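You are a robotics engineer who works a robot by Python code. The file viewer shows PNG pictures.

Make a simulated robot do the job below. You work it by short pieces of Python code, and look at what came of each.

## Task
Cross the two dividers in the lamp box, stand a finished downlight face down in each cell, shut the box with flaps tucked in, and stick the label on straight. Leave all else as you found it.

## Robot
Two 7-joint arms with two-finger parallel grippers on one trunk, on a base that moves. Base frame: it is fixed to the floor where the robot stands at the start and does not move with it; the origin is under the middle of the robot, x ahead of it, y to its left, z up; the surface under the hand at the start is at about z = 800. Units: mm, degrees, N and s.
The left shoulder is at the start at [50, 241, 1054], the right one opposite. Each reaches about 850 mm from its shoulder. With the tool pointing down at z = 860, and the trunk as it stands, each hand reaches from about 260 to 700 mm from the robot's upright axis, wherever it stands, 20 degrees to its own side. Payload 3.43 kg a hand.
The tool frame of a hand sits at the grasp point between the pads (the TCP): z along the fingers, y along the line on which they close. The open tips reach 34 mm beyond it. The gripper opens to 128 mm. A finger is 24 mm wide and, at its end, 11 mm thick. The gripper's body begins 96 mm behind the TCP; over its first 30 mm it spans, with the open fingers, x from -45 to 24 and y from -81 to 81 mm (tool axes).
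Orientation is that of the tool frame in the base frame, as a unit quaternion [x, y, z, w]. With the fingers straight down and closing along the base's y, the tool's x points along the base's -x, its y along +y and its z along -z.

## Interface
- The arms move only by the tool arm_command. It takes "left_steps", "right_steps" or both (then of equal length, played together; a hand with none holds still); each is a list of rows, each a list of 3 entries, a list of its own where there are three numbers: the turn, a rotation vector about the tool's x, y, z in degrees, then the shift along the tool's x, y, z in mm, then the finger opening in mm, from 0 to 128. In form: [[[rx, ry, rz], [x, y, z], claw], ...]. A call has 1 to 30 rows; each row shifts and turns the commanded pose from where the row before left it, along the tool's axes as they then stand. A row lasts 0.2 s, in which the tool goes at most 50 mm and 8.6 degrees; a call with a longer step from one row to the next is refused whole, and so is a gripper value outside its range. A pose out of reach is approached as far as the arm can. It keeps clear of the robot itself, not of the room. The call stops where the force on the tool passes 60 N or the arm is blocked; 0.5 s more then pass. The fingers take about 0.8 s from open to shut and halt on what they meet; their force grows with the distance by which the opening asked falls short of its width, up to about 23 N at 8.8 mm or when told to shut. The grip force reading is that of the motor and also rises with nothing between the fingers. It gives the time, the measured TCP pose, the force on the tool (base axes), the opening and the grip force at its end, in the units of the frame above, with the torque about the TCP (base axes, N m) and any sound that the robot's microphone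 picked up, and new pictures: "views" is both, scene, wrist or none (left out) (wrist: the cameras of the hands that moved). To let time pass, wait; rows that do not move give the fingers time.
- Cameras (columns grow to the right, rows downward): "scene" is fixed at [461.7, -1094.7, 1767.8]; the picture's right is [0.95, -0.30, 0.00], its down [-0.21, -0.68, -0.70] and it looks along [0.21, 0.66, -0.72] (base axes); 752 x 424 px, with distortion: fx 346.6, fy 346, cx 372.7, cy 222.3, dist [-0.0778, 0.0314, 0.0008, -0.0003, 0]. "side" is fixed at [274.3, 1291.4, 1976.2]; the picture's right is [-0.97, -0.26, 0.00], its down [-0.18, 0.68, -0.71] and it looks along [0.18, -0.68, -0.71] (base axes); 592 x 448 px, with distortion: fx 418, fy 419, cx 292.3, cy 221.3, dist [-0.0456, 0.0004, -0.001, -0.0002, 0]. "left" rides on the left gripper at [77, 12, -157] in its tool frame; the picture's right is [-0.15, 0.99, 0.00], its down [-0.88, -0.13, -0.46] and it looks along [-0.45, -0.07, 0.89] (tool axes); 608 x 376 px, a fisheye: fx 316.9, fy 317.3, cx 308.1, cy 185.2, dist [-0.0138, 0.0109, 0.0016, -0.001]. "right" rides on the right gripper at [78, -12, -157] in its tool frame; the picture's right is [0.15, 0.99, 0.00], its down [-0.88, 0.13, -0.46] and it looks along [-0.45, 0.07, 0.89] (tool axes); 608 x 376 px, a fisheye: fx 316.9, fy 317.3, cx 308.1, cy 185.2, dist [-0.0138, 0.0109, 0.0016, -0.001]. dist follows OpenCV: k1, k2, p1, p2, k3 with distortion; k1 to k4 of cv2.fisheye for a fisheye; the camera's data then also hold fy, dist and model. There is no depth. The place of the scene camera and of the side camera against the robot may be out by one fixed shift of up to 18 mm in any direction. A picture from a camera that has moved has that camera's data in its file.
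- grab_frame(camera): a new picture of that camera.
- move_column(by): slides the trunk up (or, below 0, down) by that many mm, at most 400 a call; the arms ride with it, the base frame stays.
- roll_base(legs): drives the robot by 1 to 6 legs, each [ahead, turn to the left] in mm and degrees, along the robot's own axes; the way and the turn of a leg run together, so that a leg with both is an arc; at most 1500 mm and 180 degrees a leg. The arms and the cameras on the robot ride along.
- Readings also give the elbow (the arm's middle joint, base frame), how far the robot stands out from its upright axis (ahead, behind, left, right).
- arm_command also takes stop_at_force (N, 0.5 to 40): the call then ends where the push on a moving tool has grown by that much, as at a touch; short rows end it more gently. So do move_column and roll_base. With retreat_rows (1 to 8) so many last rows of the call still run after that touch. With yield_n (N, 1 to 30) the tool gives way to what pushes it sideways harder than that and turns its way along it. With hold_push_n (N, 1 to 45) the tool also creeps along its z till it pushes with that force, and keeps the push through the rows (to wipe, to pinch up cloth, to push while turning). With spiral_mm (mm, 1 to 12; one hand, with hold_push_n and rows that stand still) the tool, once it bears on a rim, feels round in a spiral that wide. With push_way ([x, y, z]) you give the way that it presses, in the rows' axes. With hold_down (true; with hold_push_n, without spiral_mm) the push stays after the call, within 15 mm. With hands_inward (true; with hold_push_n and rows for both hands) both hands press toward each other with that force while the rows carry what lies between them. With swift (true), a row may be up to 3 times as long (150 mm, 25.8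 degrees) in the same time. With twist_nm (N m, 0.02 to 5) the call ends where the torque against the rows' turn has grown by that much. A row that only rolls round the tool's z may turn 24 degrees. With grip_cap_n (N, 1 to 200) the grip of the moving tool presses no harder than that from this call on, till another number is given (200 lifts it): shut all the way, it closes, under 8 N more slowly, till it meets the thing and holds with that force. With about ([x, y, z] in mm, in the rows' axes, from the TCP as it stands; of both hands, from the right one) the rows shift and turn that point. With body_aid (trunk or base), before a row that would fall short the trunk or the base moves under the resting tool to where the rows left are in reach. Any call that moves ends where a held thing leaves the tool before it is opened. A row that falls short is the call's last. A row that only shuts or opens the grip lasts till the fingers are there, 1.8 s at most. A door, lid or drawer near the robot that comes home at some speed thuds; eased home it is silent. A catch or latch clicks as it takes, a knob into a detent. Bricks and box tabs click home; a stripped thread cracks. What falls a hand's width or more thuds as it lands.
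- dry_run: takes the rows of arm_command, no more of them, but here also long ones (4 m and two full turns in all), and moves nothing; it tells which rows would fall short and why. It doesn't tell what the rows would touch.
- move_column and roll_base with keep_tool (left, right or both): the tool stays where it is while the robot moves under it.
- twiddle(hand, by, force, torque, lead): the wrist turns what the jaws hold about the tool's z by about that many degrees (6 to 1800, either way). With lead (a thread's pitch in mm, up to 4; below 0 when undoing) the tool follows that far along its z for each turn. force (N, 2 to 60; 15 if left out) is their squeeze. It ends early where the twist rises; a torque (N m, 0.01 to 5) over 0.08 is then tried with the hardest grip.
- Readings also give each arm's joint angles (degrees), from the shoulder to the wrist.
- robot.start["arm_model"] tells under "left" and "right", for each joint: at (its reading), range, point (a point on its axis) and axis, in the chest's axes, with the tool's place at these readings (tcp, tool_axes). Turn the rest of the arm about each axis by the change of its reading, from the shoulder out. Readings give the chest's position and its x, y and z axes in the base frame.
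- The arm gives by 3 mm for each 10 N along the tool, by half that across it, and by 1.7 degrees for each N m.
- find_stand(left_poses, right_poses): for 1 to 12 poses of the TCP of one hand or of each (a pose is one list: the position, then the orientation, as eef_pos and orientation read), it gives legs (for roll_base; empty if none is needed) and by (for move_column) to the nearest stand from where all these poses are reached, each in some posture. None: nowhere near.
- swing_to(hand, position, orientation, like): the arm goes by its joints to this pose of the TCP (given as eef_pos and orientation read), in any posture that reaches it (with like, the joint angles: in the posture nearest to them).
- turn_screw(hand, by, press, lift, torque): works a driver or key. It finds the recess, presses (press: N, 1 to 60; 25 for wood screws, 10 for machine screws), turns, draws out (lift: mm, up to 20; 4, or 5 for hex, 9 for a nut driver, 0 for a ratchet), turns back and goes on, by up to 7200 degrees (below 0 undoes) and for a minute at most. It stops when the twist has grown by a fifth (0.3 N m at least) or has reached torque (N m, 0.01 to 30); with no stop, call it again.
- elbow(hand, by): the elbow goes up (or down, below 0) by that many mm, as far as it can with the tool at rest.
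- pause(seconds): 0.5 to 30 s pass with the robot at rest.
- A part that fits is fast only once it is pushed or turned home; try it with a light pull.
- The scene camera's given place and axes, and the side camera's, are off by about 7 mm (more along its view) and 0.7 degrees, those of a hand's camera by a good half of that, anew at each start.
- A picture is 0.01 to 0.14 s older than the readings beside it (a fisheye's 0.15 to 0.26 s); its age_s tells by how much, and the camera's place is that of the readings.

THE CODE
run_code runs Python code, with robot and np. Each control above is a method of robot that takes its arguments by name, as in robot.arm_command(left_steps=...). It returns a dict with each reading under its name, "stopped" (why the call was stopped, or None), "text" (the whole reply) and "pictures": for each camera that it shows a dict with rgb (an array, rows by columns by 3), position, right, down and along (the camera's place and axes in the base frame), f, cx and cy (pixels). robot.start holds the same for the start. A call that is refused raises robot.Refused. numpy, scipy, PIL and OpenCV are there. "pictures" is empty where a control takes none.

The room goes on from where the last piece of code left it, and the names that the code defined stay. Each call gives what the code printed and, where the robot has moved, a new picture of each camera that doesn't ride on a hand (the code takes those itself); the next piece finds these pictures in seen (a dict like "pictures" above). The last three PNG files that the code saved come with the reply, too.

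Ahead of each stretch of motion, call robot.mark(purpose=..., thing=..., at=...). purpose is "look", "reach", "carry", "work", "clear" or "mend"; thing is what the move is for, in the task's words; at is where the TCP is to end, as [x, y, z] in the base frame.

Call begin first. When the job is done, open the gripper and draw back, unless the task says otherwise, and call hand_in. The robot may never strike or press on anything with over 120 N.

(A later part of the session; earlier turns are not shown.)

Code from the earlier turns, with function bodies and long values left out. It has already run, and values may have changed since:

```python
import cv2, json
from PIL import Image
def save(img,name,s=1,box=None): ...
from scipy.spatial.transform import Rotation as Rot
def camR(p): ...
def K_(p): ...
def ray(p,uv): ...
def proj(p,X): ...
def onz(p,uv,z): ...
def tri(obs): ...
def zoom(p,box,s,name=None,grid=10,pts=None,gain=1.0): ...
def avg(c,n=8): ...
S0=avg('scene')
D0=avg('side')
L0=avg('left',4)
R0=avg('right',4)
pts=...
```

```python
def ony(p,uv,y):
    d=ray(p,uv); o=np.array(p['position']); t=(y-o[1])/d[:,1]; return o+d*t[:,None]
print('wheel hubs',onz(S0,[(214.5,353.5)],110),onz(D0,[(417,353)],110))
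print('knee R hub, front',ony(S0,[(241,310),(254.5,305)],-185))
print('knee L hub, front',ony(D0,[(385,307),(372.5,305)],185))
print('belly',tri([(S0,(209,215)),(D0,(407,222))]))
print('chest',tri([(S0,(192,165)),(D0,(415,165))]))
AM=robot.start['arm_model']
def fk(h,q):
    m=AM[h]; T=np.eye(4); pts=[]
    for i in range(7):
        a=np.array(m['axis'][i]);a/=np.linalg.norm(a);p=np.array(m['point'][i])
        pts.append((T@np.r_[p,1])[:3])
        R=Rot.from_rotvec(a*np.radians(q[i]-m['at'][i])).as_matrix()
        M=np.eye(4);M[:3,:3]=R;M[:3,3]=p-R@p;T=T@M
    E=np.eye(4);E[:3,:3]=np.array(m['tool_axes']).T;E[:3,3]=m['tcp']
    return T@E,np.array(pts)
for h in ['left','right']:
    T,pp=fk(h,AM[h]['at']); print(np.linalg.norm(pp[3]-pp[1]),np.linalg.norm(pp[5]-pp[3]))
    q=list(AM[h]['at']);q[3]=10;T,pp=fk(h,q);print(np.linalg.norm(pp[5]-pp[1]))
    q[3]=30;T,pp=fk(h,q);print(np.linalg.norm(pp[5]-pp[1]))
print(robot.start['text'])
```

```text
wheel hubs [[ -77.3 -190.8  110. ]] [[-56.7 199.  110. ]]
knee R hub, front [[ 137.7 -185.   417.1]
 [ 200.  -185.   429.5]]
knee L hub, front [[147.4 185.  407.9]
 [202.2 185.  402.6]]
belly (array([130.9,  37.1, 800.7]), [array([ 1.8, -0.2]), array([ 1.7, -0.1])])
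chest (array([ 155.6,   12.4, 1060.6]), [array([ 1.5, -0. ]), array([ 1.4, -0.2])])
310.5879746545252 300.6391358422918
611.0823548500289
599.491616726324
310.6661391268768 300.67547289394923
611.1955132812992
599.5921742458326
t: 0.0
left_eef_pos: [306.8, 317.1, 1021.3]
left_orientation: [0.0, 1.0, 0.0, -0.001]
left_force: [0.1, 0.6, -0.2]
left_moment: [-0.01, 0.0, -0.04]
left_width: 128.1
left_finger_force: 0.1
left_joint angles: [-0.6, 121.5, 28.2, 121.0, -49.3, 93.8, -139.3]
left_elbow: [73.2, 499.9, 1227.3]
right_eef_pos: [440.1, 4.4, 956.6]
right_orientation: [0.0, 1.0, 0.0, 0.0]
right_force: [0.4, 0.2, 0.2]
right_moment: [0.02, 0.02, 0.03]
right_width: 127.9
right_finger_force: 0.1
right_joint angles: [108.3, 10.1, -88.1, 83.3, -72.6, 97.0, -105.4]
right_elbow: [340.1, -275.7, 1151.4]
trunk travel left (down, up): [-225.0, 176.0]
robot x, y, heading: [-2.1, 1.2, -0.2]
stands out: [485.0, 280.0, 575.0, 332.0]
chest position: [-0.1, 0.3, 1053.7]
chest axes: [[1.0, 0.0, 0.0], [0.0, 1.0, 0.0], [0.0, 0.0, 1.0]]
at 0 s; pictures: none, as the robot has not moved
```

```python
TH=13.4
Rb=Rot.from_euler('z',TH,degrees=True).as_matrix()
def toB(X): return np.array(X,float)@Rb
def frB(X): return np.array(X,float)@Rb.T
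def onplane(p,uv,axis,val):
    d=toB(ray(p,uv)); o=toB(p['position']); t=(val-o[axis])/d[:,axis]; return o+d*t[:,None]
print('cams',toB(S0['position']),toB(D0['position']))
for k,(a,b) in pts.items():
    print(k,toB(tri([(S0,a),(D0,b)])[0]))
for k,(a,b) in {'lid top right':((395.3,173.8),(268.8,100.8)),'flap top right':((393,155),(267.5,90.5)),
  'label FR':((287.2,113),(274.8,298.7)),'label FL':((282.3,107.5),(273,319.8)),'label BR':((307.3,107.7),(238.5,297.5)),'label BL':((302.5,101.8),(235.3,318.2)),
  'disp BR bottom':((315.3,120),(232,304)),'disp FR bottom':((297.3,125.5),(264.5,305))}.items():
    X,e=tri([(S0,a),(D0,b)]);print(k,toB(X),e)
for uu in (720,730):
  print(uu,onplane(S0,[(365,145.5),(395.3,173.8),(367,131),(392,154),(357.5,142.5),(359,168),(405,192),(403.5,210),(393,217),(365,183)],0,uu))
print('div1',onplane(D0,[(194.3,216),(244.8,219),(219.5,214)],1,58),'div2',onplane(D0,[(194.7,225),(241,227),(218,221.5),(218,231.7),(218,226.5)],1,96))
```

```text
cams [  195.4 -1171.9  1767.8] [ 566.1 1192.7 1976.2]
box front-left top (y+) [ 525.1 -227.3  884.9]
box front-right top [ 524.6 -454.8  883.9]
box back-right top [ 717.  -453.6  882.8]
box back-left top [ 717.6 -229.4  883.8]
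lampA top [772.7 182.2 859.5]
lampB top [614.8 267.  859.7]
lamp up [ 866.9 -344.1  854.1]
lampD top [  617.7 -1019.4   849.1]
lampC top [746.7 674.1 861. ]
div2 near top [800.9  96.6 874.4]
div1 near top [789.5  58.  873. ]
div2 far top [965.8  92.2 870.8]
div1 far top [975.3  51.5 870.1]
lid top right [ 715.3 -441.8 1073.5] [array([-0.,  0.]), array([-0., -0.])]
flap top right [ 717.2 -420.2 1133. ] [array([-0.1,  0.1]), array([-0.1, -0.1])]
label FR [646.3 450.7 898.3] [array([-0.9,  0.3]), array([-1.5, -0.4])]
label FL [646.9 524.7 896.6] [array([-0.7,  0.3]), array([-1.3, -0.4])]
label BR [758.1 449.3 897.7] [array([-0.7,  0.3]), array([-1.2, -0.4])]
label BL [760.2 523.2 898.4] [array([-0.9,  0.4]), array([-1.7, -0.6])]
disp BR bottom [787.1 427.8 828. ] [array([-0.4,  0.2]), array([-0.7, -0.3])]
disp FR bottom [682.2 427.3 826.7] [array([-0.6,  0.2]), array([-1. , -0.3])]
720 [[ 720.  -236.4 1064. ]
 [ 720.  -435.4 1067.4]
 [ 720.  -252.5 1132.3]
 [ 720.  -411.1 1130.7]
 [ 720.  -179.1 1045.1]
 [ 720.  -184.2  928.8]
 [ 720.  -495.1 1033.3]
 [ 720.  -495.5  952.8]
 [ 720.  -436.7  868.6]
 [ 720.  -230.8  884.4]]
730 [[ 730.  -218.6 1050.6]
 [ 730.  -421.3 1054.1]
 [ 730.  -234.9 1120.2]
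 [ 730.  -396.6 1118.6]
 [ 730.  -160.2 1031.3]
 [ 730.  -165.3  912.8]
 [ 730.  -482.2 1019.3]
 [ 730.  -482.6  937.3]
 [ 730.  -422.7  851.5]
 [ 730.  -212.9  867.6]]
div1 [[975.2  58.  860.6]
 [781.5  58.  850.1]
 [876.2  58.  874. ]] div2 [[967.9  96.  850.3]
 [792.2  96.  844.9]
 [876.3  96.  871.7]
 [883.3  96.  816.3]
 [879.7  96.  844.9]]
at 0 s; pictures: none, as the robot has not moved
```

```python
def pose(r,h):
    T=np.eye(4);T[:3,:3]=Rot.from_quat(r[h+'_orientation']).as_matrix();T[:3,3]=r[h+'_eef_pos'];return T
def tp(T,X): return np.array(X,float).reshape(-1,3)@T[:3,:3].T+T[:3,3]
r0=robot.start
rr=robot.grab_frame(camera='left'); print(rr.keys())
ims=[]
for h,p in (('left',L0),('right',R0)):
    T=pose(r0,h)
    print(h,(p['position']-T[:3,3])@T[:3,:3], np.round(camR(p)@T[:3,:3],4).tolist())
    X=[(x,s*y,z) for s in(-1,1) for x,y,z in [(12,64,34),(-12,64,34),(12,75,34),(12,64,0),(-12,64,0)]]
    uv=proj(p,tp(T,X))
    ims.append(np.hstack([zoom(p,(140,110,250,240),6,pts=uv,gain=1.5),zoom(p,(380,110,490,240),6,pts=uv,gain=1.5)]))
Image.fromarray(ims[0]).save('a.png');Image.fromarray(ims[1]).save('b.png')
```

```text
dict_keys(['stopped', 'text', 'taken', 'pictures'])
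left [  78.7   12.7 -155.7] [[-0.1458, 0.9893, 0.0013], [-0.8805, -0.1292, -0.4561], [-0.451, -0.0677, 0.8899]]
right [  78.3   -9.2 -158.7] [[0.1464, 0.9892, 0.0012], [-0.8812, 0.131, -0.4543], [-0.4495, 0.0655, 0.8909]]
at 0 s; pictures: a.png, b.png
```

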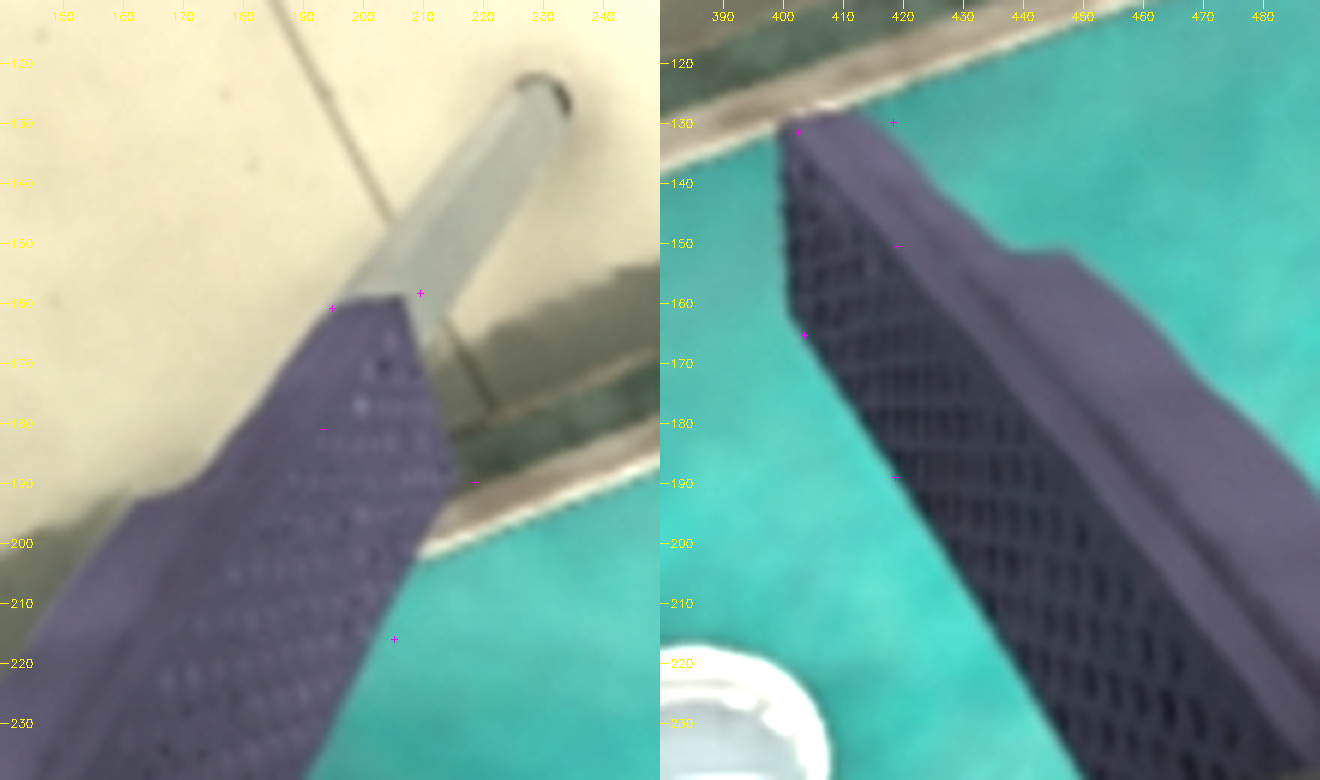

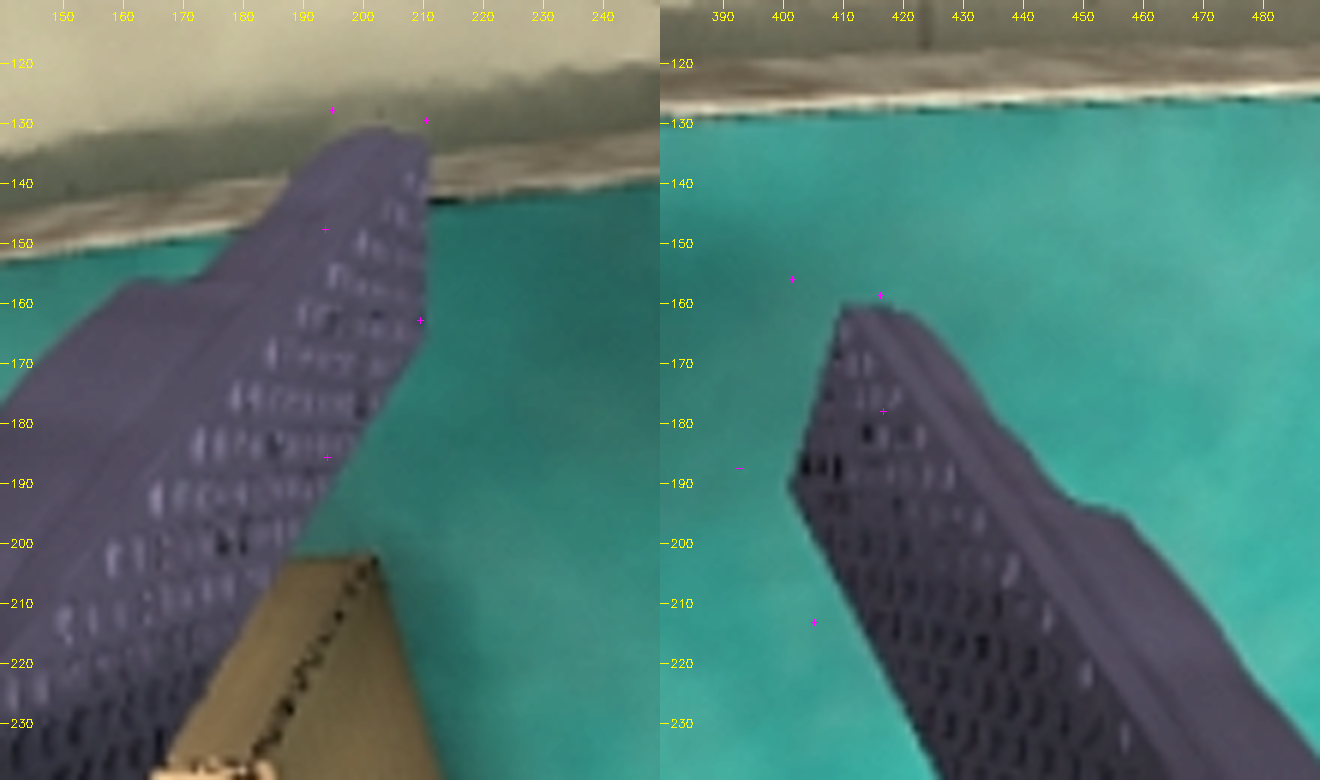

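```python
from scipy.spatial.transform import Slerp
RD=np.diag([-1.,1,-1])
def Rz(a): return Rot.from_euler('z',a,degrees=True).as_matrix()
def Ry(a): return Rot.from_euler('y',a,degrees=True).as_matrix()
def Rx(a): return Rot.from_euler('x',a,degrees=True).as_matrix()
def PB(u,v,z,yaw=0,tilt=0,roll=0):
    # bench pose; yaw 0: camera on -u side; tilt>0: fingers point away from the camera side
    T=np.eye(4);T[:3,:3]=Rb@Rz(yaw)@RD@Ry(-tilt)@Rx(roll);T[:3,3]=frB([u,v,z]);return T
def pl(T): return list(map(float,T[:3,3]))+list(map(float,Rot.from_matrix(T[:3,:3]).as_quat()))
print(np.round(toB(PB(0,0,0,0,20)[:3,2]),2))
L=[PB(880,57,870,0,0),PB(880,95,960,0,0),PB(621,-340,870,90,0),PB(621,-340,870,0,10),PB(772,182,860,0,10),PB(746,674,860,55,20),PB(667,-392,860,0,15)]
r=robot.find_stand(left_poses=[pl(T) for T in L]);print(r['text'])
r=robot.dry_run(left_steps=[[[0,0,30],[-50,0,0],128]]);print(r)
```

```text
[ 0.3  0.  -0.9]
legs: [[0.0, 33.7], [270.4, 0.0], [0.0, -93.7]]
by: -100.0
{'stopped': None, 'text': 'every row is in reach', 'every row is in reach': '', 'pictures': {}}
at 0 s; pictures: scene, side
```

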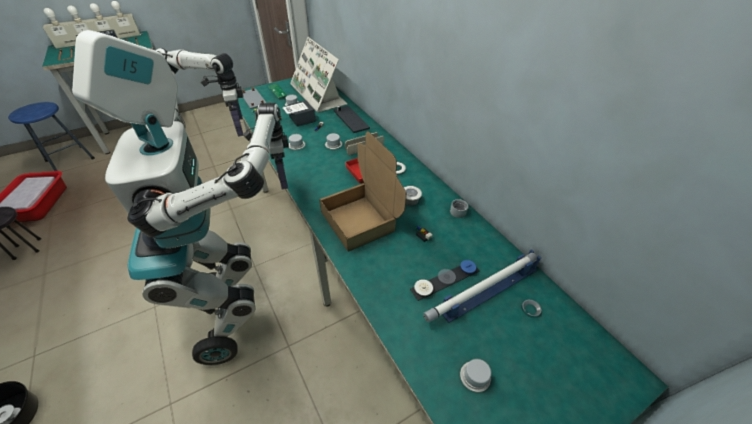

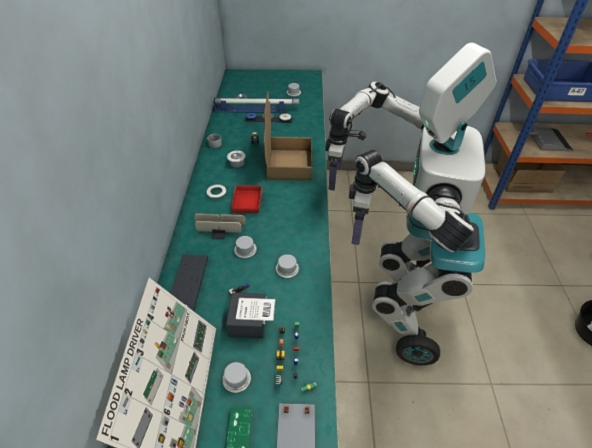

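```python
from scipy.optimize import least_squares
def chestT(u,v,head,z=1053.7):
    T=np.eye(4);T[:3,:3]=Rb@Rz(head);T[:3,3]=frB([u,v,z]);return T
_AX={h:[np.array(a)/np.linalg.norm(a) for a in AM[h]['axis']] for h in AM}
def _rod(a,t):
    Kx=np.array([[0,-a[2],a[1]],[a[2],0,-a[0]],[-a[1],a[0],0]]);return np.eye(3)+np.sin(t)*Kx+(1-np.cos(t))*Kx@Kx
def fkJ(h,q):
    m=AM[h];R=np.eye(3);t=np.zeros(3);ps=[];axs=[]
    for i in range(7):
        a=_AX[h][i];p=np.array(m['point'][i]);ps.append(R@p+t);axs.append(R@a)
        Ri=_rod(a,np.radians(q[i]-m['at'][i]));t=R@(p-Ri@p)+t;R=R@Ri
    T=np.eye(4);T[:3,:3]=R@np.array(m['tool_axes']).T;T[:3,3]=R@np.array(m['tcp'])+t
    ps=np.array(ps);axs=np.array(axs)
    J=np.vstack([np.cross(axs,T[:3,3]-ps).T,200*axs.T])
    return T,ps,J
def ik(h,T,C,q0,it=60,mar=4):
    Tc=np.linalg.inv(C)@T;q=np.array(q0,float);lo,hi=np.array(AM[h]['range']).T
    for k in range(it):
        F,ps,J=fkJ(h,q)
        e=np.r_[Tc[:3,3]-F[:3,3],200*Rot.from_matrix(Tc[:3,:3]@F[:3,:3].T).as_rotvec()]
        if np.linalg.norm(e)<0.3:break
        w=np.ones(7)
        for _ in range(3):
            Jw=J*w;dq=np.degrees(w*(Jw.T@np.linalg.solve(Jw@Jw.T+100*np.eye(6),e)))
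            bad=((q<=lo+mar+1e-6)&(dq<0))|((q>=hi-mar-1e-6)&(dq>0))
            if not bad.any():break
            w[bad]=0
        dq*=min(1,15/max(1e-9,np.abs(dq).max()));q=np.clip(q+dq,lo+mar,hi-mar)
    return q,np.linalg.norm(e),toB(tp(C,ps))
def follow(h,Ts,C,q0,n=8):
    q=np.array(q0,float);Tp=C@fkJ(h,q)[0]
    for T in Ts:
        sl=Slerp([0,1],Rot.from_matrix([Tp[:3,:3],T[:3,:3]]))
        for s in np.linspace(0,1,n+1)[1:]:
            X=np.eye(4);X[:3,:3]=sl(s).as_matrix();X[:3,3]=Tp[:3,3]*(1-s)+T[:3,3]*s
            q,e,ps=ik(h,X,C,q)
        print(toB(T[:3,3]),'q',q.round(),'err %.1f'%e,'elb',ps[3].round(),'wr',ps[5].round());Tp=T
    return q
L=[PB(880,57,960,0,0),PB(880,57,870,0,0),PB(621,-340,960,90,0),PB(621,-340,870,90,0),PB(880,95,870,0,0),PB(621,-340,870,0,10),PB(772,182,860,0,15),PB(667,-392,860,0,15),PB(746,674,960,55,25),PB(746,674,860,55,25),PB(575,-392,860,0,25)]
for st in [(210,-74,-25),(215,-50,-25)]:
    C=chestT(*st);print(st)
    follow('left',L,C,AM['left']['at'])
    C0=np.eye(4);C0[2,3]=1053.7
    for T in L:
        r=robot.find_stand(left_poses=[pl(C0@np.linalg.inv(C)@T)]);print(r['text'].replace('\n',' '),end=' | ')
    print()
```

```text
(210, -74, -25)
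[880.  57. 960.] q [ -49.  143.   35.   61.  -49.   85. -149.] err 0.0 elb [ 615.  199. 1209.] wr [ 880.   57. 1196.]
[880.  57. 870.] q [ -55.  140.   33.   67.  -52.   73. -146.] err 0.1 elb [ 629.  205. 1180.] wr [ 880.   57. 1106.]
[ 621. -340.  960.] q [-62. 143.  77. 107. -64.  57.  -1.] err 147.6 elb [ 639.  181. 1172.] wr [ 611. -119. 1167.]
[ 621. -340.  870.] q [-62. 143.  66. 111. -67.  46.  -1.] err 155.3 elb [ 640.  181. 1168.] wr [ 615. -111. 1103.]
[880.  95. 870.] q [ -62.  129.   52.   69.  -68.   82. -145.] err 0.0 elb [ 626.  252. 1140.] wr [ 880.   95. 1106.]
[ 621. -340.  870.] q [-62. 143.  67. 115. -78.  47. -85.] err 157.5 elb [ 640.  181. 1169.] wr [ 595. -108. 1099.]
[772. 182. 860.] q [ -48.   89.   54.  115.  -99.   87. -130.] err 0.2 elb [ 504.  397. 1054.] wr [ 711.  182. 1088.]
[ 667. -392.  860.] q [-62. 143.  64. 112. -84.  41. -87.] err 196.8 elb [ 640.  181. 1167.] wr [ 620. -108. 1089.]
[746. 674. 960.] q [ -61.   86.  106.   40. -136.   91. -165.] err 0.0 elb [ 483.  408. 1057.] wr [ 689.  592. 1174.]
[746. 674. 860.] q [ -62.   77.   82.   47. -118.   77. -157.] err 0.0 elb [ 447.  420. 1028.] wr [ 689.  592. 1074.]
[ 575. -392.  860.] q [ -62.  143.   68.  129. -110.   45.  -57.] err 210.4 elb [ 640.  181. 1169.] wr [ 584. -106. 1097.]
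legs: [[75.0, 0.0]] by: 0.0 | legs: [[75.0, 0.0]] by: 0.0 | legs: [[150.0, 0.0]] by: 0.0 | legs: [[0.0, 26.6], [167.7, 0.0], [0.0, -26.6]] by: 0.0 | legs: [[75.0, 0.0]] by: 0.0 | legs: [[75.0, 0.0]] by: 100.0 | legs: [] by: 0.0 | legs: [[150.0, 0.0]] by: 0.0 | legs: [[0.0, -90.0], [-150.0, 0.0], [0.0, 90.0]] by: 0.0 | legs: [[0.0, 45.0], [106.1, 0.0], [0.0, -45.0]] by: 0.0 | legs: [[0.0, -90.0], [75.0, 0.0], [0.0, 90.0]] by: 0.0 | 
(215, -50, -25)
[880.  57. 960.] q [ -52.  143.   42.   62.  -53.   87. -144.] err 0.1 elb [ 626.  218. 1201.] wr [ 880.   57. 1196.]
[880.  57. 870.] q [ -58.  140.   40.   68.  -56.   75. -142.] err 0.1 elb [ 639.  225. 1171.] wr [ 880.   57. 1106.]
[ 621. -340.  960.] q [-62. 143.  76. 108. -64.  53.  -1.] err 165.0 elb [ 644.  205. 1172.] wr [ 612.  -94. 1163.]
[ 621. -340.  870.] q [-62. 143.  66. 112. -68.  44.  -1.] err 173.1 elb [ 645.  205. 1168.] wr [ 618.  -87. 1102.]
[880.  95. 870.] q [ -62.  132.   51.   70.  -67.   81. -142.] err 0.0 elb [ 635.  265. 1145.] wr [ 880.   95. 1106.]
[ 621. -340.  870.] q [-62. 143.  67. 115. -78.  44. -85.] err 175.3 elb [ 645.  205. 1169.] wr [ 601.  -84. 1099.]
[772. 182. 860.] q [ -47.   93.   53.  117.  -98.   85. -125.] err 0.2 elb [ 521.  414. 1066.] wr [ 711.  182. 1088.]
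[ 667. -392.  860.] q [-62. 143.  64. 112. -83.  39. -88.] err 215.2 elb [ 645.  205. 1167.] wr [ 627.  -84. 1089.]
[746. 674. 960.] q [ -62.   80.  103.   53. -131.   95. -158.] err 0.0 elb [ 465.  440. 1043.] wr [ 689.  592. 1174.]
[746. 674. 860.] q [ -62.   73.   83.   58. -120.   80. -151.] err 0.0 elb [ 431.  448. 1017.] wr [ 689.  592. 1074.]
[ 575. -392.  860.] q [ -62.  143.   68.  128. -108.   42.  -60.] err 229.1 elb [ 645.  205. 1169.] wr [ 594.  -83. 1098.]
legs: [[75.0, 0.0]] by: 0.0 | legs: [[75.0, 0.0]] by: 0.0 | legs: [[0.0, -90.0], [75.0, 0.0], [0.0, 75.0]] by: 0.0 | legs: [[150.0, 0.0]] by: 100.0 | legs: [[75.0, 0.0]] by: 0.0 | legs: [[75.0, 0.0]] by: 0.0 | legs: [] by: 0.0 | legs: [[150.0, 0.0]] by: 0.0 | legs: [[0.0, 45.0], [106.1, 0.0], [0.0, -45.0]] by: 0.0 | legs: [[0.0, -90.0], [-75.0, 0.0], [0.0, 90.0]] by: 0.0 | legs: [[0.0, -45.0], [106.1, 0.0], [0.0, 45.0]] by: 0.0 |
at 0 s; pictures: scene, side
```

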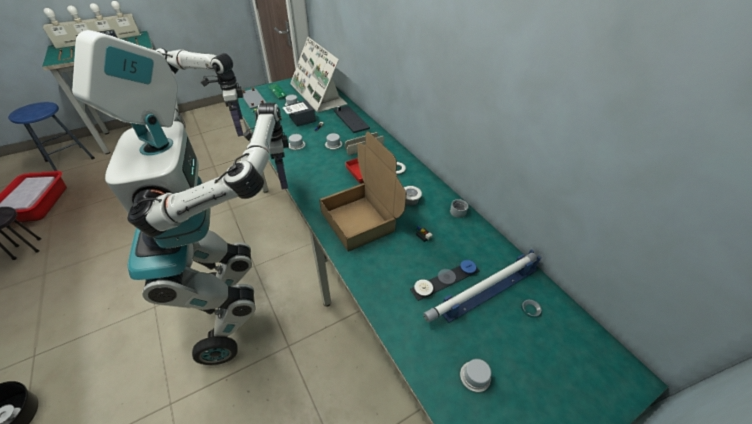

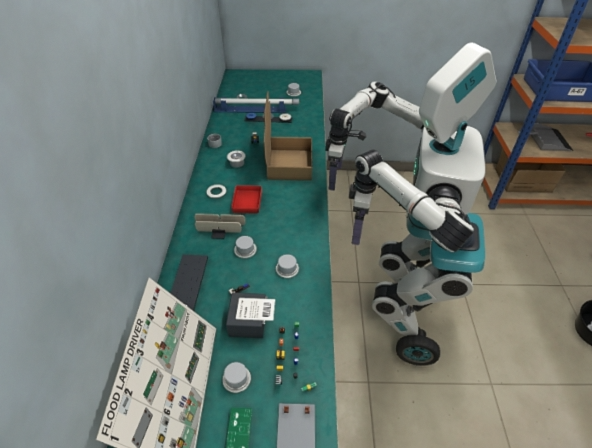

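```python
def rowTo(Ta,Tb,w):
    D=np.linalg.inv(Ta)@Tb
    return [list(map(float,np.degrees(Rot.from_matrix(D[:3,:3]).as_rotvec()))),list(map(float,D[:3,3])),float(w)]
TL0=pose(r0,'left');TR0=pose(r0,'right')
st=(210,-74,-25);C=chestT(*st)
for T in L:
    Tt=C0@np.linalg.inv(C)@T
    r=robot.dry_run(left_steps=[rowTo(TL0,Tt,128)]);print(toB(T[:3,3]),Tt[:3,3],r['text'])
print(AM['left']['at'],AM['right']['at'])
for q0 in ([108,10,88,83,72,97,105],[108,10,88,83,-72,97,-105]):
    print(fkJ('left',q0)[0].round(2),fkJ('left',q0)[1][[3,5]])
```

```text
[880.  57. 960.] [551.9 401.9 960. ] every row is in reach
[880.  57. 870.] [551.9 401.9 870. ] every row is in reach
[ 621. -340.  960.] [484.9 -67.4 960. ] left hand would fall short: row 1 (row 1: joint 1, 2 at its end (1 is at the shoulder); short by 205.0 mm and 54.0 degrees; no clear posture reaches the last pose from here; it does with the base 200.0 mm ahead and 0.0 to the left; it does with the tool turned by [-28.0, 10.0, 0.0] degrees about the base axes; with body_aid the robot looks for a place from which the rows are in reach)
[ 621. -340.  870.] [484.9 -67.4 870. ] left hand would fall short: row 1 (row 1: joint 1, 2 at its end (1 is at the shoulder); short by 209.0 mm and 53.0 degrees; no clear posture reaches the last pose from here; it does with the base 100.0 mm ahead and 0.0 to the left and the trunk moved by 150.0; it does with the tool turned by [13.0, -27.0, 0.0] degrees about the base axes; with body_aid the robot looks for a place from which the rows are in reach)
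[880.  95. 870.] [535.8 436.3 870. ] every row is in reach
[ 621. -340.  870.] [484.9 -67.4 870. ] left hand would fall short: row 1 (row 1: joint 1, 2 at its end (1 is at the shoulder); short by 212.0 mm and 13.0 degrees; no clear posture reaches the last pose from here; it does with the base 100.0 mm ahead and 0.0 to the left and the trunk moved by 150.0; it does with the tool turned by [13.0, -27.0, 0.0] degrees about the base axes; with body_aid the robot looks for a place from which the rows are in reach)
[772. 182. 860.] [401.2 469.5 860. ] every row is in reach
[ 667. -392.  860.] [548.6 -95.1 860. ] left hand would fall short: row 1 (row 1: joint 1, 2 at its end (1 is at the shoulder); short by 263.0 mm and 15.0 degrees; no clear posture reaches the last pose from here; it does with the base 100.0 mm ahead and 0.0 to the left and the trunk moved by 150.0; it does with the tool turned by [13.0, -27.0, 0.0] degrees about the base axes; with body_aid the robot looks for a place from which the rows are in reach)
[746. 674. 960.] [169.7 904.4 960. ] every row is in reach
[746. 674. 860.] [169.7 904.4 860. ] every row is in reach
[ 575. -392.  860.] [ 465.2 -134.   860. ] left hand would fall short: row 1 (row 1: joint 1, 2 at its end (1 is at the shoulder); short by 275.0 mm and 19.0 degrees; no clear posture reaches the last pose from here; it does with the tool turned by [-12.0, -6.0, -6.0] degrees about the base axes; with body_aid the robot looks for a place from which the rows are in reach)
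[-0.63, 121.54, 28.18, 121.05, -49.25, 93.81, -139.28] [108.26, 10.07, -88.13, 83.29, -72.63, 96.95, -105.41]
[[  -0.9   -0.3    0.   338.1]
 [  -0.3    0.9   -0.1  590.3]
 [   0.    -0.1   -1.  -129.7]
 [   0.     0.     0.     1. ]] [[336.8 314.7  93.8]
 [337.8 615.2 105. ]]
[[ -0.8   0.3  -0.6 203.2]
 [ -0.3  -0.9  -0.2 574.9]
 [ -0.6   0.    0.8 294.6]
 [  0.    0.    0.    1. ]] [[336.8 314.7  93.8]
 [337.7 615.2 105. ]]
at 0 s; pictures: scene, side
```

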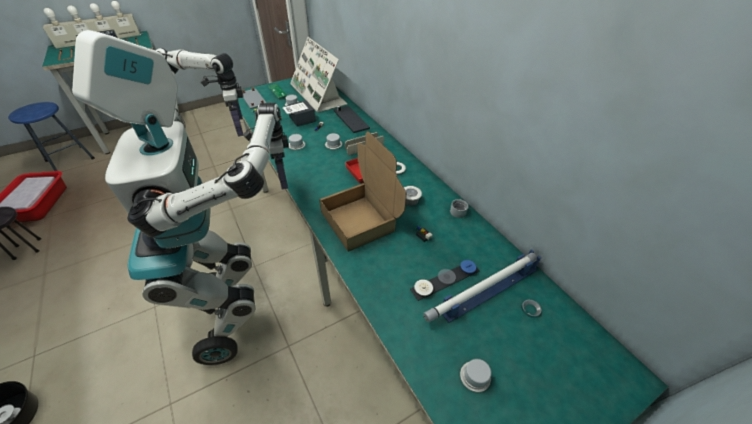

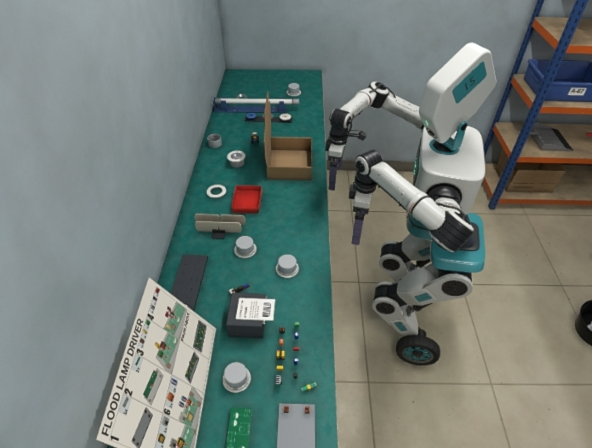

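```python
for q0 in ([108,10,-88,83,-72,97,-105],[108,10,-88,83,72,97,-105]):
    print(fkJ('left',q0)[0].round(2),fkJ('left',q0)[1][[3,5]])
L=[PB(880,57,960,0,0),PB(880,57,870,0,0),PB(621,-340,960,90,0),PB(621,-340,870,90,0),PB(880,95,870,0,0),PB(621,-340,870,0,10),PB(772,182,860,0,15),PB(667,-392,860,0,15),PB(614,267,860,30,15),PB(667,-288,860,0,15),PB(746,674,960,70,25),PB(746,674,860,70,25),PB(575,-288,860,0,25)]
for st in [(210,-74,-25)]:
    C=chestT(*st);print(st)
    q,e,ps=ik('left',L[0],C,[120,40,-100,70,72,90,-150],200);print(q,e)
    follow('left',L,C,q)
```

```text
[[ -1.   -0.   -0.  438.2]
 [ -0.    1.   -0.   -6.8]
 [  0.   -0.   -1.  -97.2]
 [  0.    0.    0.    1. ]] [[343.4 275.3  96. ]
 [441.8  -5.6 138.8]]
[[  0.7  -0.4  -0.6 298.1]
 [  0.5   0.8   0.1   8.5]
 [  0.5  -0.4   0.8 325.5]
 [  0.    0.    0.    1. ]] [[343.4 275.3  96. ]
 [441.9  -5.6 138.8]]
(210, -74, -25)
[ 130.5   37.9 -143.    61.   -51.1   85.8 -148.2] 0.020747732759647804
[880.  57. 960.] q [ 131.   38. -143.   61.  -51.   86. -148.] err 0.0 elb [ 617.  202. 1205.] wr [ 880.   57. 1196.]
[880.  57. 870.] q [ 123.   41. -143.   67.  -55.   75. -145.] err 0.1 elb [ 631.  211. 1173.] wr [ 880.   57. 1106.]
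[ 621. -340.  960.] q [ 133.  -16. -137.   59.  -22.   77.  -19.] err 0.1 elb [ 520.  -61. 1244.] wr [ 621. -340. 1196.]
[ 621. -340.  870.] q [ 127.  -17. -140.   65.  -25.   65.  -16.] err 0.1 elb [ 534.  -74. 1216.] wr [ 621. -340. 1106.]
[880.  95. 870.] q [ 124.   47. -141.   69.  -59.   77. -147.] err 0.0 elb [ 623.  240. 1164.] wr [ 880.   95. 1106.]
[ 621. -340.  870.] q [ 122.  -12. -125.   72.  -54.   67.  -87.] err 0.1 elb [ 559.  -58. 1205.] wr [ 580. -340. 1102.]
[772. 182. 860.] q [ 150.   91. -142.  115.  -99.   87. -130.] err 0.3 elb [ 504.  397. 1052.] wr [ 711.  182. 1088.]
[ 667. -392.  860.] q [ 108.  -19. -117.   48.  -70.   78.  -93.] err 0.1 elb [ 558.  -99. 1135.] wr [ 606. -392. 1088.]
[614. 267. 860.] q [ 118.  121.  -99.  140. -101.  107. -109.] err 7.0 elb [358. 426. 983.] wr [ 570.  242. 1090.]
[ 667. -288.  860.] q [ 97.   7. -92.  83. -98.  92. -79.] err 0.1 elb [ 644.   10. 1089.] wr [ 606. -288. 1088.]
[746. 674. 960.] q [ 111.   91.  -69.   37. -139.   92. -150.] err 0.0 elb [ 497.  401. 1065.] wr [ 712.  580. 1174.]
[746. 674. 860.] q [ 102.   99.  -92.   45. -115.   77. -138.] err 0.0 elb [ 462.  416. 1047.] wr [ 712.  580. 1074.]
[ 575. -288.  860.] q [  93.   -1.  -89.   98. -108.  105.  -59.] err 0.0 elb [ 628.  -29. 1068.] wr [ 475. -288. 1074.]
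at 0 s; pictures: none, as the robot has not moved
```

```python
CAMT={}
for h,p,off in (('left',L0,[77,12,-157]),('right',R0,[78,-12,-157])):
    M=np.eye(4);M[:3,:3]=(camR(p)@RD).T;M[:3,3]=off;CAMT[h]=M
def camAt(h,T,base=None):
    p=dict(base if base is not None else (L0 if h=='left' else R0));M=T@CAMT[h]
    p['position']=M[:3,3];p['right'],p['down'],p['along']=M[:3,0],M[:3,1],M[:3,2];return p
boxp=frB([[525,-228,876],[525,-454,876],[717,-454,876],[717,-228,876],[621,-340,860],[621,-340,803]])
st=(210,-85,-22);C=chestT(*st,1133.7)
for T in [PB(545,-560,1000,70,25),PB(560,-550,990,80,20)]:
    print(proj(camAt('right',T),boxp).round())
    q,e,ps=ik('right',T,C,[115,35,-110,75,-60,85,90],200);print(q.round(),e,ps[[3,5]].round())
L=[PB(760,76,990,0,0),PB(880,57,870,0,0),PB(621,-340,960,90,0),PB(621,-340,870,90,0),PB(880,95,870,0,0),PB(621,-340,870,0,10),PB(772,182,860,0,15),PB(667,-288,860,0,15),PB(614,267,860,20,0),PB(575,-288,860,0,0),PB(746,674,940,60,25),PB(746,674,860,60,25),PB(667,-392,860,0,25)]
q,e,ps=ik('left',L[0],C,[120,40,-110,90,-72,90,-140],200);print(q,e)
follow('left',L,C,q)
```

```text
[[369. 250.]
 [356. 152.]
 [196. 170.]
 [258. 254.]
 [296. 207.]
 [299. 176.]]
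[ 116.   60. -113.   84.  -54.   84.  108.] 0.0630281952371082 [[ 212. -627. 1202.]
 [ 511. -654. 1214.]]
[[342. 272.]
 [352. 168.]
 [177. 167.]
 [224. 267.]
 [274. 221.]
 [279. 189.]]
[ 115.   54. -113.   80.  -56.   86.  101.] 0.013263201428316046 [[ 246. -618. 1209.]
 [ 546. -629. 1212.]]
[ 123.2   62.  -116.3   99.2  -74.7   91.2 -124.1] 0.03114828801995359
[760.  76. 990.] q [ 123.   62. -116.   99.  -75.   91. -124.] err 0.0 elb [ 576.  313. 1215.] wr [ 760.   76. 1226.]
[880.  57. 870.] q [ 102.   44. -118.   64.  -74.   76. -142.] err 0.0 elb [ 638.  222. 1172.] wr [ 880.   57. 1106.]
[ 621. -340.  960.] q [ 113.   -9. -113.   64.  -57.   78.   -4.] err 0.1 elb [ 584.  -46. 1246.] wr [ 621. -340. 1196.]
[ 621. -340.  870.] q [ 105.  -10. -119.   65.  -62.   69.   -2.] err 0.1 elb [ 593.  -57. 1202.] wr [ 621. -340. 1106.]
[880.  95. 870.] q [ 104.   48. -121.   66.  -73.   75. -146.] err 0.0 elb [ 628.  244. 1176.] wr [ 880.   95. 1106.]
[ 621. -340.  870.] q [ 104.   -9. -114.   72.  -78.   72.  -80.] err 0.1 elb [ 595.  -55. 1197.] wr [ 580. -340. 1102.]
[772. 182. 860.] q [ 131.   84. -143.  113. -103.   68. -128.] err 0.2 elb [ 502.  389. 1150.] wr [ 711.  182. 1088.]
[ 667. -288.  860.] q [ 105.   -0. -118.   82.  -85.   68.  -77.] err 0.1 elb [ 618.  -12. 1206.] wr [ 606. -288. 1088.]
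[614. 267. 860.] q [ 134.  121. -126.  127. -105.  105. -127.] err 0.0 elb [ 360.  410. 1024.] wr [ 614.  267. 1096.]
[ 575. -288.  860.] q [ 106.   -1. -115.   87.  -72.   67.  -77.] err 0.2 elb [ 617.  -13. 1210.] wr [ 575. -288. 1096.]
[746. 674. 940.] q [ 146.   97. -123.   42. -122.   78. -153.] err 0.0 elb [ 459.  408. 1108.] wr [ 696.  588. 1154.]
[746. 674. 860.] q [ 147.   99. -143.   40. -110.   65. -150.] err 0.1 elb [ 456.  408. 1094.] wr [ 696.  588. 1074.]
[ 667. -392.  860.] q [  92.  -19. -107.   55. -104.   80.  -81.] err 0.1 elb [ 568.  -98. 1137.] wr [ 567. -392. 1074.]
at 0 s; pictures: none, as the robot has not moved
```

```python
LAST={}
def show(r,hs=('left','right')):
    LAST['r']=r
    print('t',r.get('t'),'stopped',r['stopped'], *[f'{k}: {r[k]}' for k in r if ('sound' in k or 'heard' in k)])
    for h in hs:
        if h+'_eef_pos' not in r: continue
        T=pose(r,h);R=Rb.T@T[:3,:3]
        print(h,'uvz',toB(T[:3,3]),'x',R[:,0].round(3).tolist(),'z',R[:,2].round(3).tolist(),'F',toB(r[h+'_force']),'w',r[h+'_width'],'g',r[h+'_finger_force'],'q',np.round(r[h+'_joint angles']).tolist())
robot.mark(purpose='reach',thing='dividers',at=[306.8,317.1,1101])
r=robot.move_column(by=80);show(r)
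C1=chestT(209.6,-84,-23.4,1133.7);C0u=np.eye(4);C0u[2,3]=1133.7
Tpark=C0u@np.linalg.inv(C1)@PB(545,-560,1000,70,25)
robot.mark(purpose='clear',thing='lamp box',at=pl(Tpark)[:3])
try:
    r=robot.swing_to(hand='right',position=pl(Tpark)[:3],orientation=pl(Tpark)[3:],like=[116,60,-113,84,-54,84,108]);show(r)
    print(r['text'])
except robot.Refused as e: print('refused',e)
```

```text
t 1.5 stopped None
left uvz [ 369.9  237.2 1099.8] x [-0.973, 0.232, 0.004] z [-0.004, -0.001, -1.0] F [-0.2  0.1  0.5] w 128.1 g 0.1 q [-1.0, 122.0, 28.0, 121.0, -49.0, 94.0, -139.0]
right uvz [ 429.7  -96.7 1037.6] x [-0.973, 0.232, 0.0] z [0.0, 0.0, -1.0] F [-0.   0.8 -0.1] w 127.9 g 0.0 q [108.0, 10.0, -88.0, 83.0, -73.0, 97.0, -105.0]
t 6.2 stopped None
left uvz [ 370.9  236.8 1101.1] x [-0.973, 0.232, 0.002] z [-0.002, 0.0, -1.0] F [-0.6  0.6  0. ] w 128.1 g 0.0 q [-1.0, 121.0, 28.0, 121.0, -49.0, 94.0, -139.0]
right uvz [ 413.2 -411.7  999.9] x [-0.156, -0.892, -0.424] z [0.073, 0.418, -0.906] F [ 0.1 -0.   0.4] w 127.9 g 0.2 q [113.0, 58.0, -110.0, 82.0, -54.0, 84.0, 107.0]
t: 6.2
left_eef_pos: [305.9, 316.3, 1101.1]
left_orientation: [0.0, 1.0, 0.0, -0.001]
left_force: [-0.7, 0.4, 0.0]
left_moment: [0.0, 0.01, 0.05]
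left_width: 128.1
left_finger_force: 0.0
left_joint angles: [-0.6, 121.4, 28.1, 121.2, -49.4, 93.7, -139.2]
left_elbow: [71.1, 500.3, 1302.5]
right_eef_pos: [497.4, -304.7, 999.9]
right_orientation: [0.711, -0.669, -0.158, -0.149]
right_force: [0.1, 0.0, 0.4]
right_moment: [-0.01, 0.0, 0.0]
right_width: 127.9
right_finger_force: 0.2
right_joint angles: [113.0, 58.4, -109.5, 81.6, -54.4, 84.4, 107.2]
right_elbow: [215.7, -496.4, 1196.9]
trunk travel left (down, up): [-305.0, 96.0]
robot x, y, heading: [-2.1, 1.2, -0.2]
stands out: [581.0, 280.0, 575.0, 559.0]
chest position: [0.7, -0.1, 1134.9]
chest axes: [[1.0, 0.0, 0.0001], [0.0, 1.0, 0.0001], [-0.0001, -0.0001, 1.0]]
at 6 s; pictures: scene, side
```

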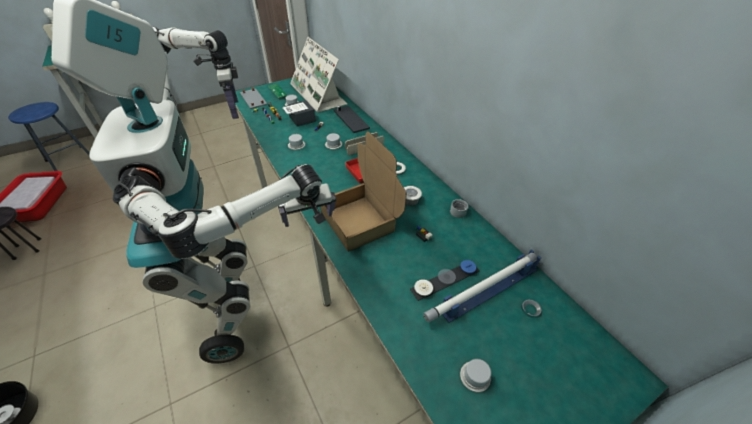

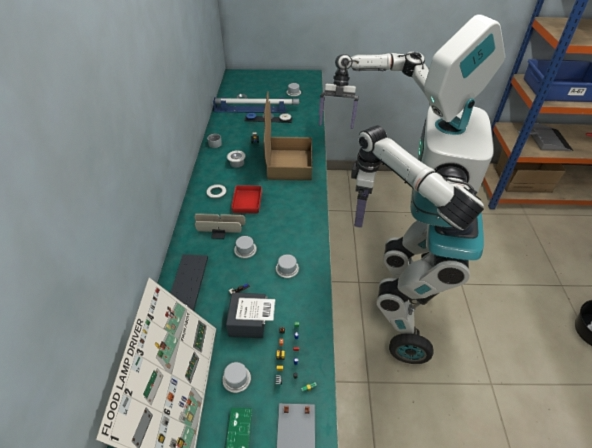

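```python
V={}
def snap(h,name,n=3):
    ps=[robot.grab_frame(camera=h)['pictures'][h] for i in range(n)]
    p=dict(ps[-1]);p['rgb']=np.mean([q['rgb'] for q in ps],0).round().astype(np.uint8)
    if h in('left','right'):
        p['T']=pose(LAST['r'],h);p['hand']=h;p['w']=LAST['r'][h+'_width']
        M=np.eye(4);M[:3,:3]=camR(p).T;M[:3,3]=p['position'];p['Tc']=M@np.linalg.inv(CAMT[h])
    V[name]=p;return p
for h,n in(('left','L1'),('right','R1')):
    p=snap(h,n);print(p['T'][:3,3],p['Tc'][:3,3])
robot.mark(purpose='reach',thing='dividers',at=[580,265,1101])
r=robot.roll_base(legs=[[70,-10],[156,0]]);show(r);print(r['robot x, y, heading'],r['chest position'],r['chest axes'])
for h,n in(('left','L2'),('right','R2')):
    p=snap(h,n);print(p['T'][:3,3],p['Tc'][:3,3])
save(V['R2']['rgb'],'a.png',2);save(V['L2']['rgb'],'b.png',2);save(V['R1']['rgb'],'c.png',2)
```

```text
[ 305.9  316.3 1101.1] [ 305.2  316.9 1100.6]
[ 497.4 -304.7  999.9] [ 495.7 -304.   999.7]
t 12.7 stopped stopped in leg 2: the robot was blocked (the scanner: something stands in the base's way); the commanded pose is now the measured one
left uvz [ 608.5   88.  1099.6] x [-0.917, 0.399, 0.0] z [0.0, 0.0, -1.0] F [ 0.   0.1 -0.9] w 128.1 g 0.0 q [-1.0, 121.0, 28.0, 121.0, -49.0, 94.0, -139.0]
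right uvz [ 537.1 -558.  1000. ] x [-0.311, -0.851, -0.424] z [0.144, 0.399, -0.905] F [ 0.3 -0.6  0.8] w 127.9 g 0.1 q [113.0, 58.0, -109.0, 82.0, -54.0, 84.0, 107.0]
[218.8, -32.7, -9.9] [216.0, -32.6, 1135.1] [[0.9847, -0.174, 0.0], [0.174, 0.9847, 0.0], [0.0, 0.0, 1.0]]
[ 571.5  226.6 1099.6] [ 571.2  227.2 1101. ]
[ 651.8 -418.3 1000. ] [ 649.6 -416.8  999.1]
at 13 s; pictures: scene, side, a.png, b.png, c.png
```

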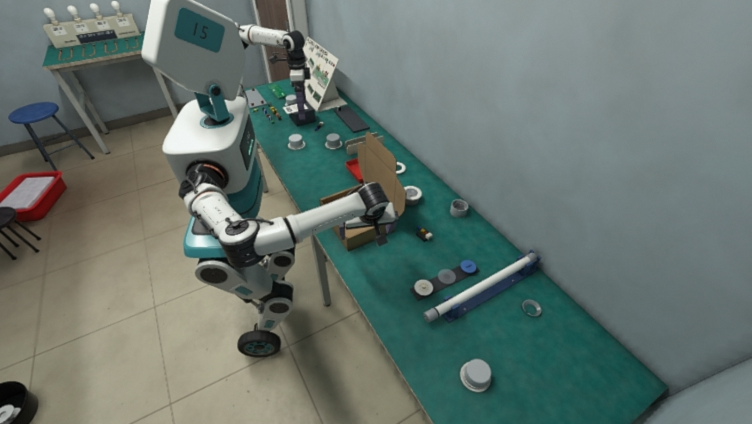

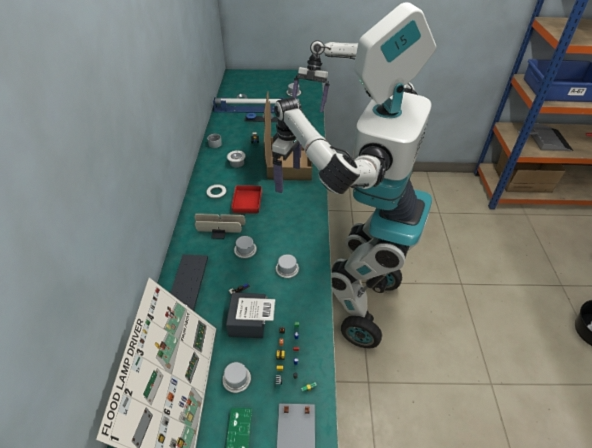

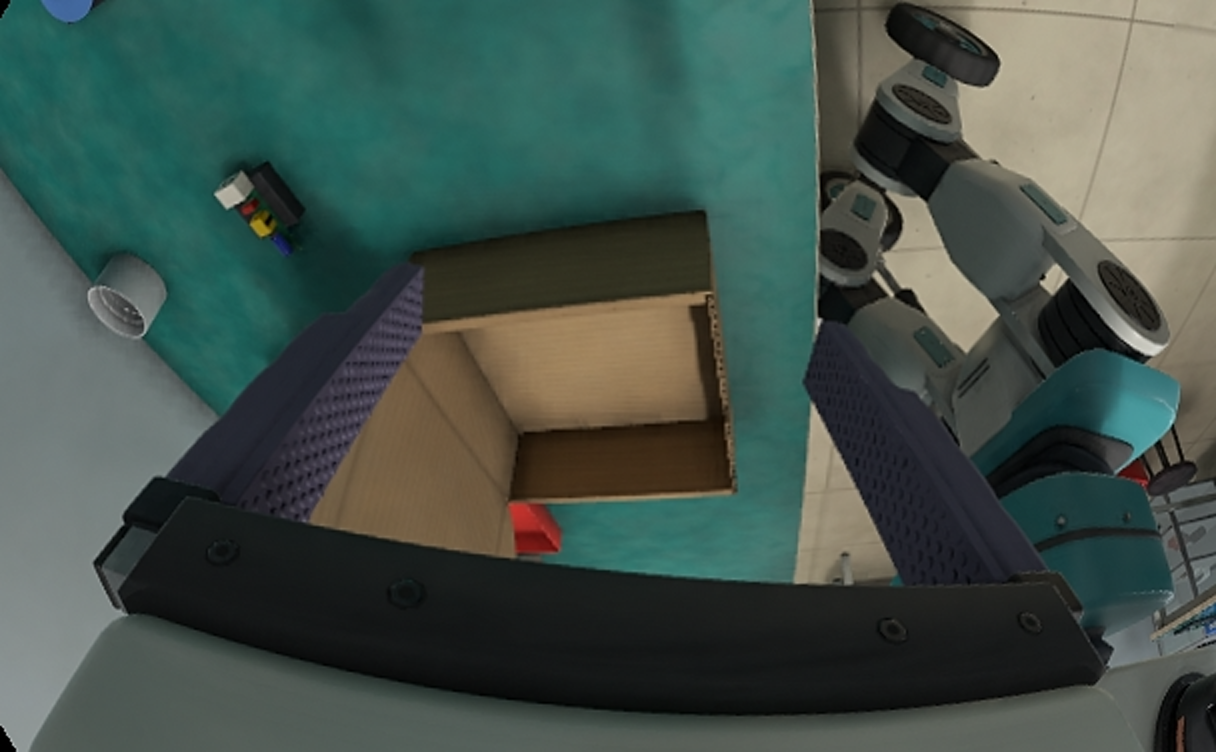

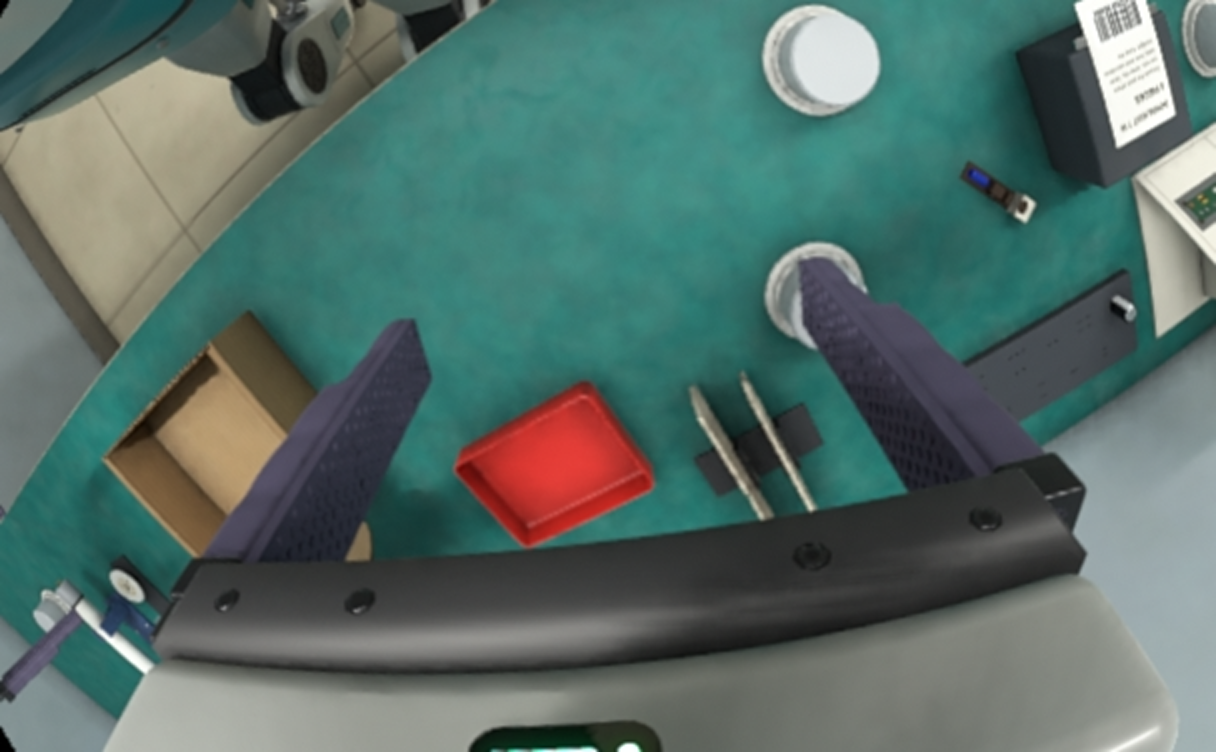

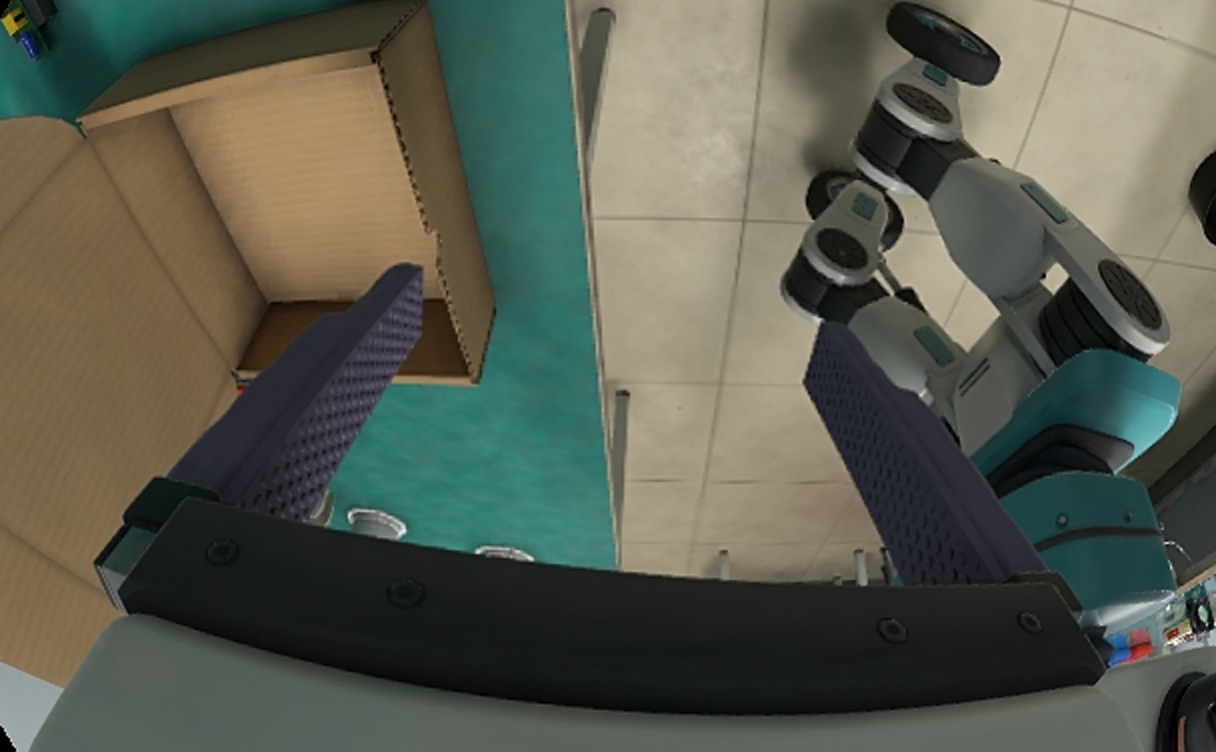

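```python
print(Tpark[:3,3])
def chestNow():
    r=LAST['r'];T=np.eye(4);T[:3,:3]=np.array(r['chest axes']).T;T[:3,3]=r['chest position'];return T
C=chestNow()
T=PB(860,58,975,0,0)
q,e,ps=ik('left',T,C,[112,45,-118,70,-74,80,-140],200);print(q,e,ps[3])
robot.mark(purpose='reach',thing='divider with the slot up',at=pl(T)[:3])
CMD={}
try:
    r=robot.swing_to(hand='left',position=pl(T)[:3],orientation=pl(T)[3:],like=list(map(float,q)));show(r);CMD['left']=T
    p=snap('left','L3');print(T[:3,3],p['T'][:3,3],p['Tc'][:3,3],(chestNow()@fkJ('left',r['left_joint angles'])[0])[:3,3])
    save(p['rgb'],'a.png',2)
except robot.Refused as e: print('refused',e)
```

```text
[ 496.9 -303.6 1000. ]
[ 114.8   47.7 -118.4   69.2  -71.3   87.2 -139.7] 0.01635674844659035 [ 619.   237.5 1219.3]
t 17.2 stopped None
left uvz [862.3  57.3 975.8] x [-1.0, 0.001, 0.006] z [-0.006, 0.001, -1.0] F [ 0.8 -0.4  0.3] w 128.1 g 0.0 q [112.0, 48.0, -114.0, 68.0, -74.0, 90.0, -140.0]
right uvz [ 537.2 -558.  1000.2] x [-0.311, -0.851, -0.424] z [0.144, 0.399, -0.905] F [0.  0.1 0.5] w 127.9 g 0.1 q [113.0, 58.0, -108.0, 82.0, -55.0, 85.0, 108.0]
[823.1 255.7 975. ] [825.5 255.6 975.8] [824.2 255.8 975. ] [823.8 256.7 975.4]
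at 17 s; pictures: scene, side, a.png
```

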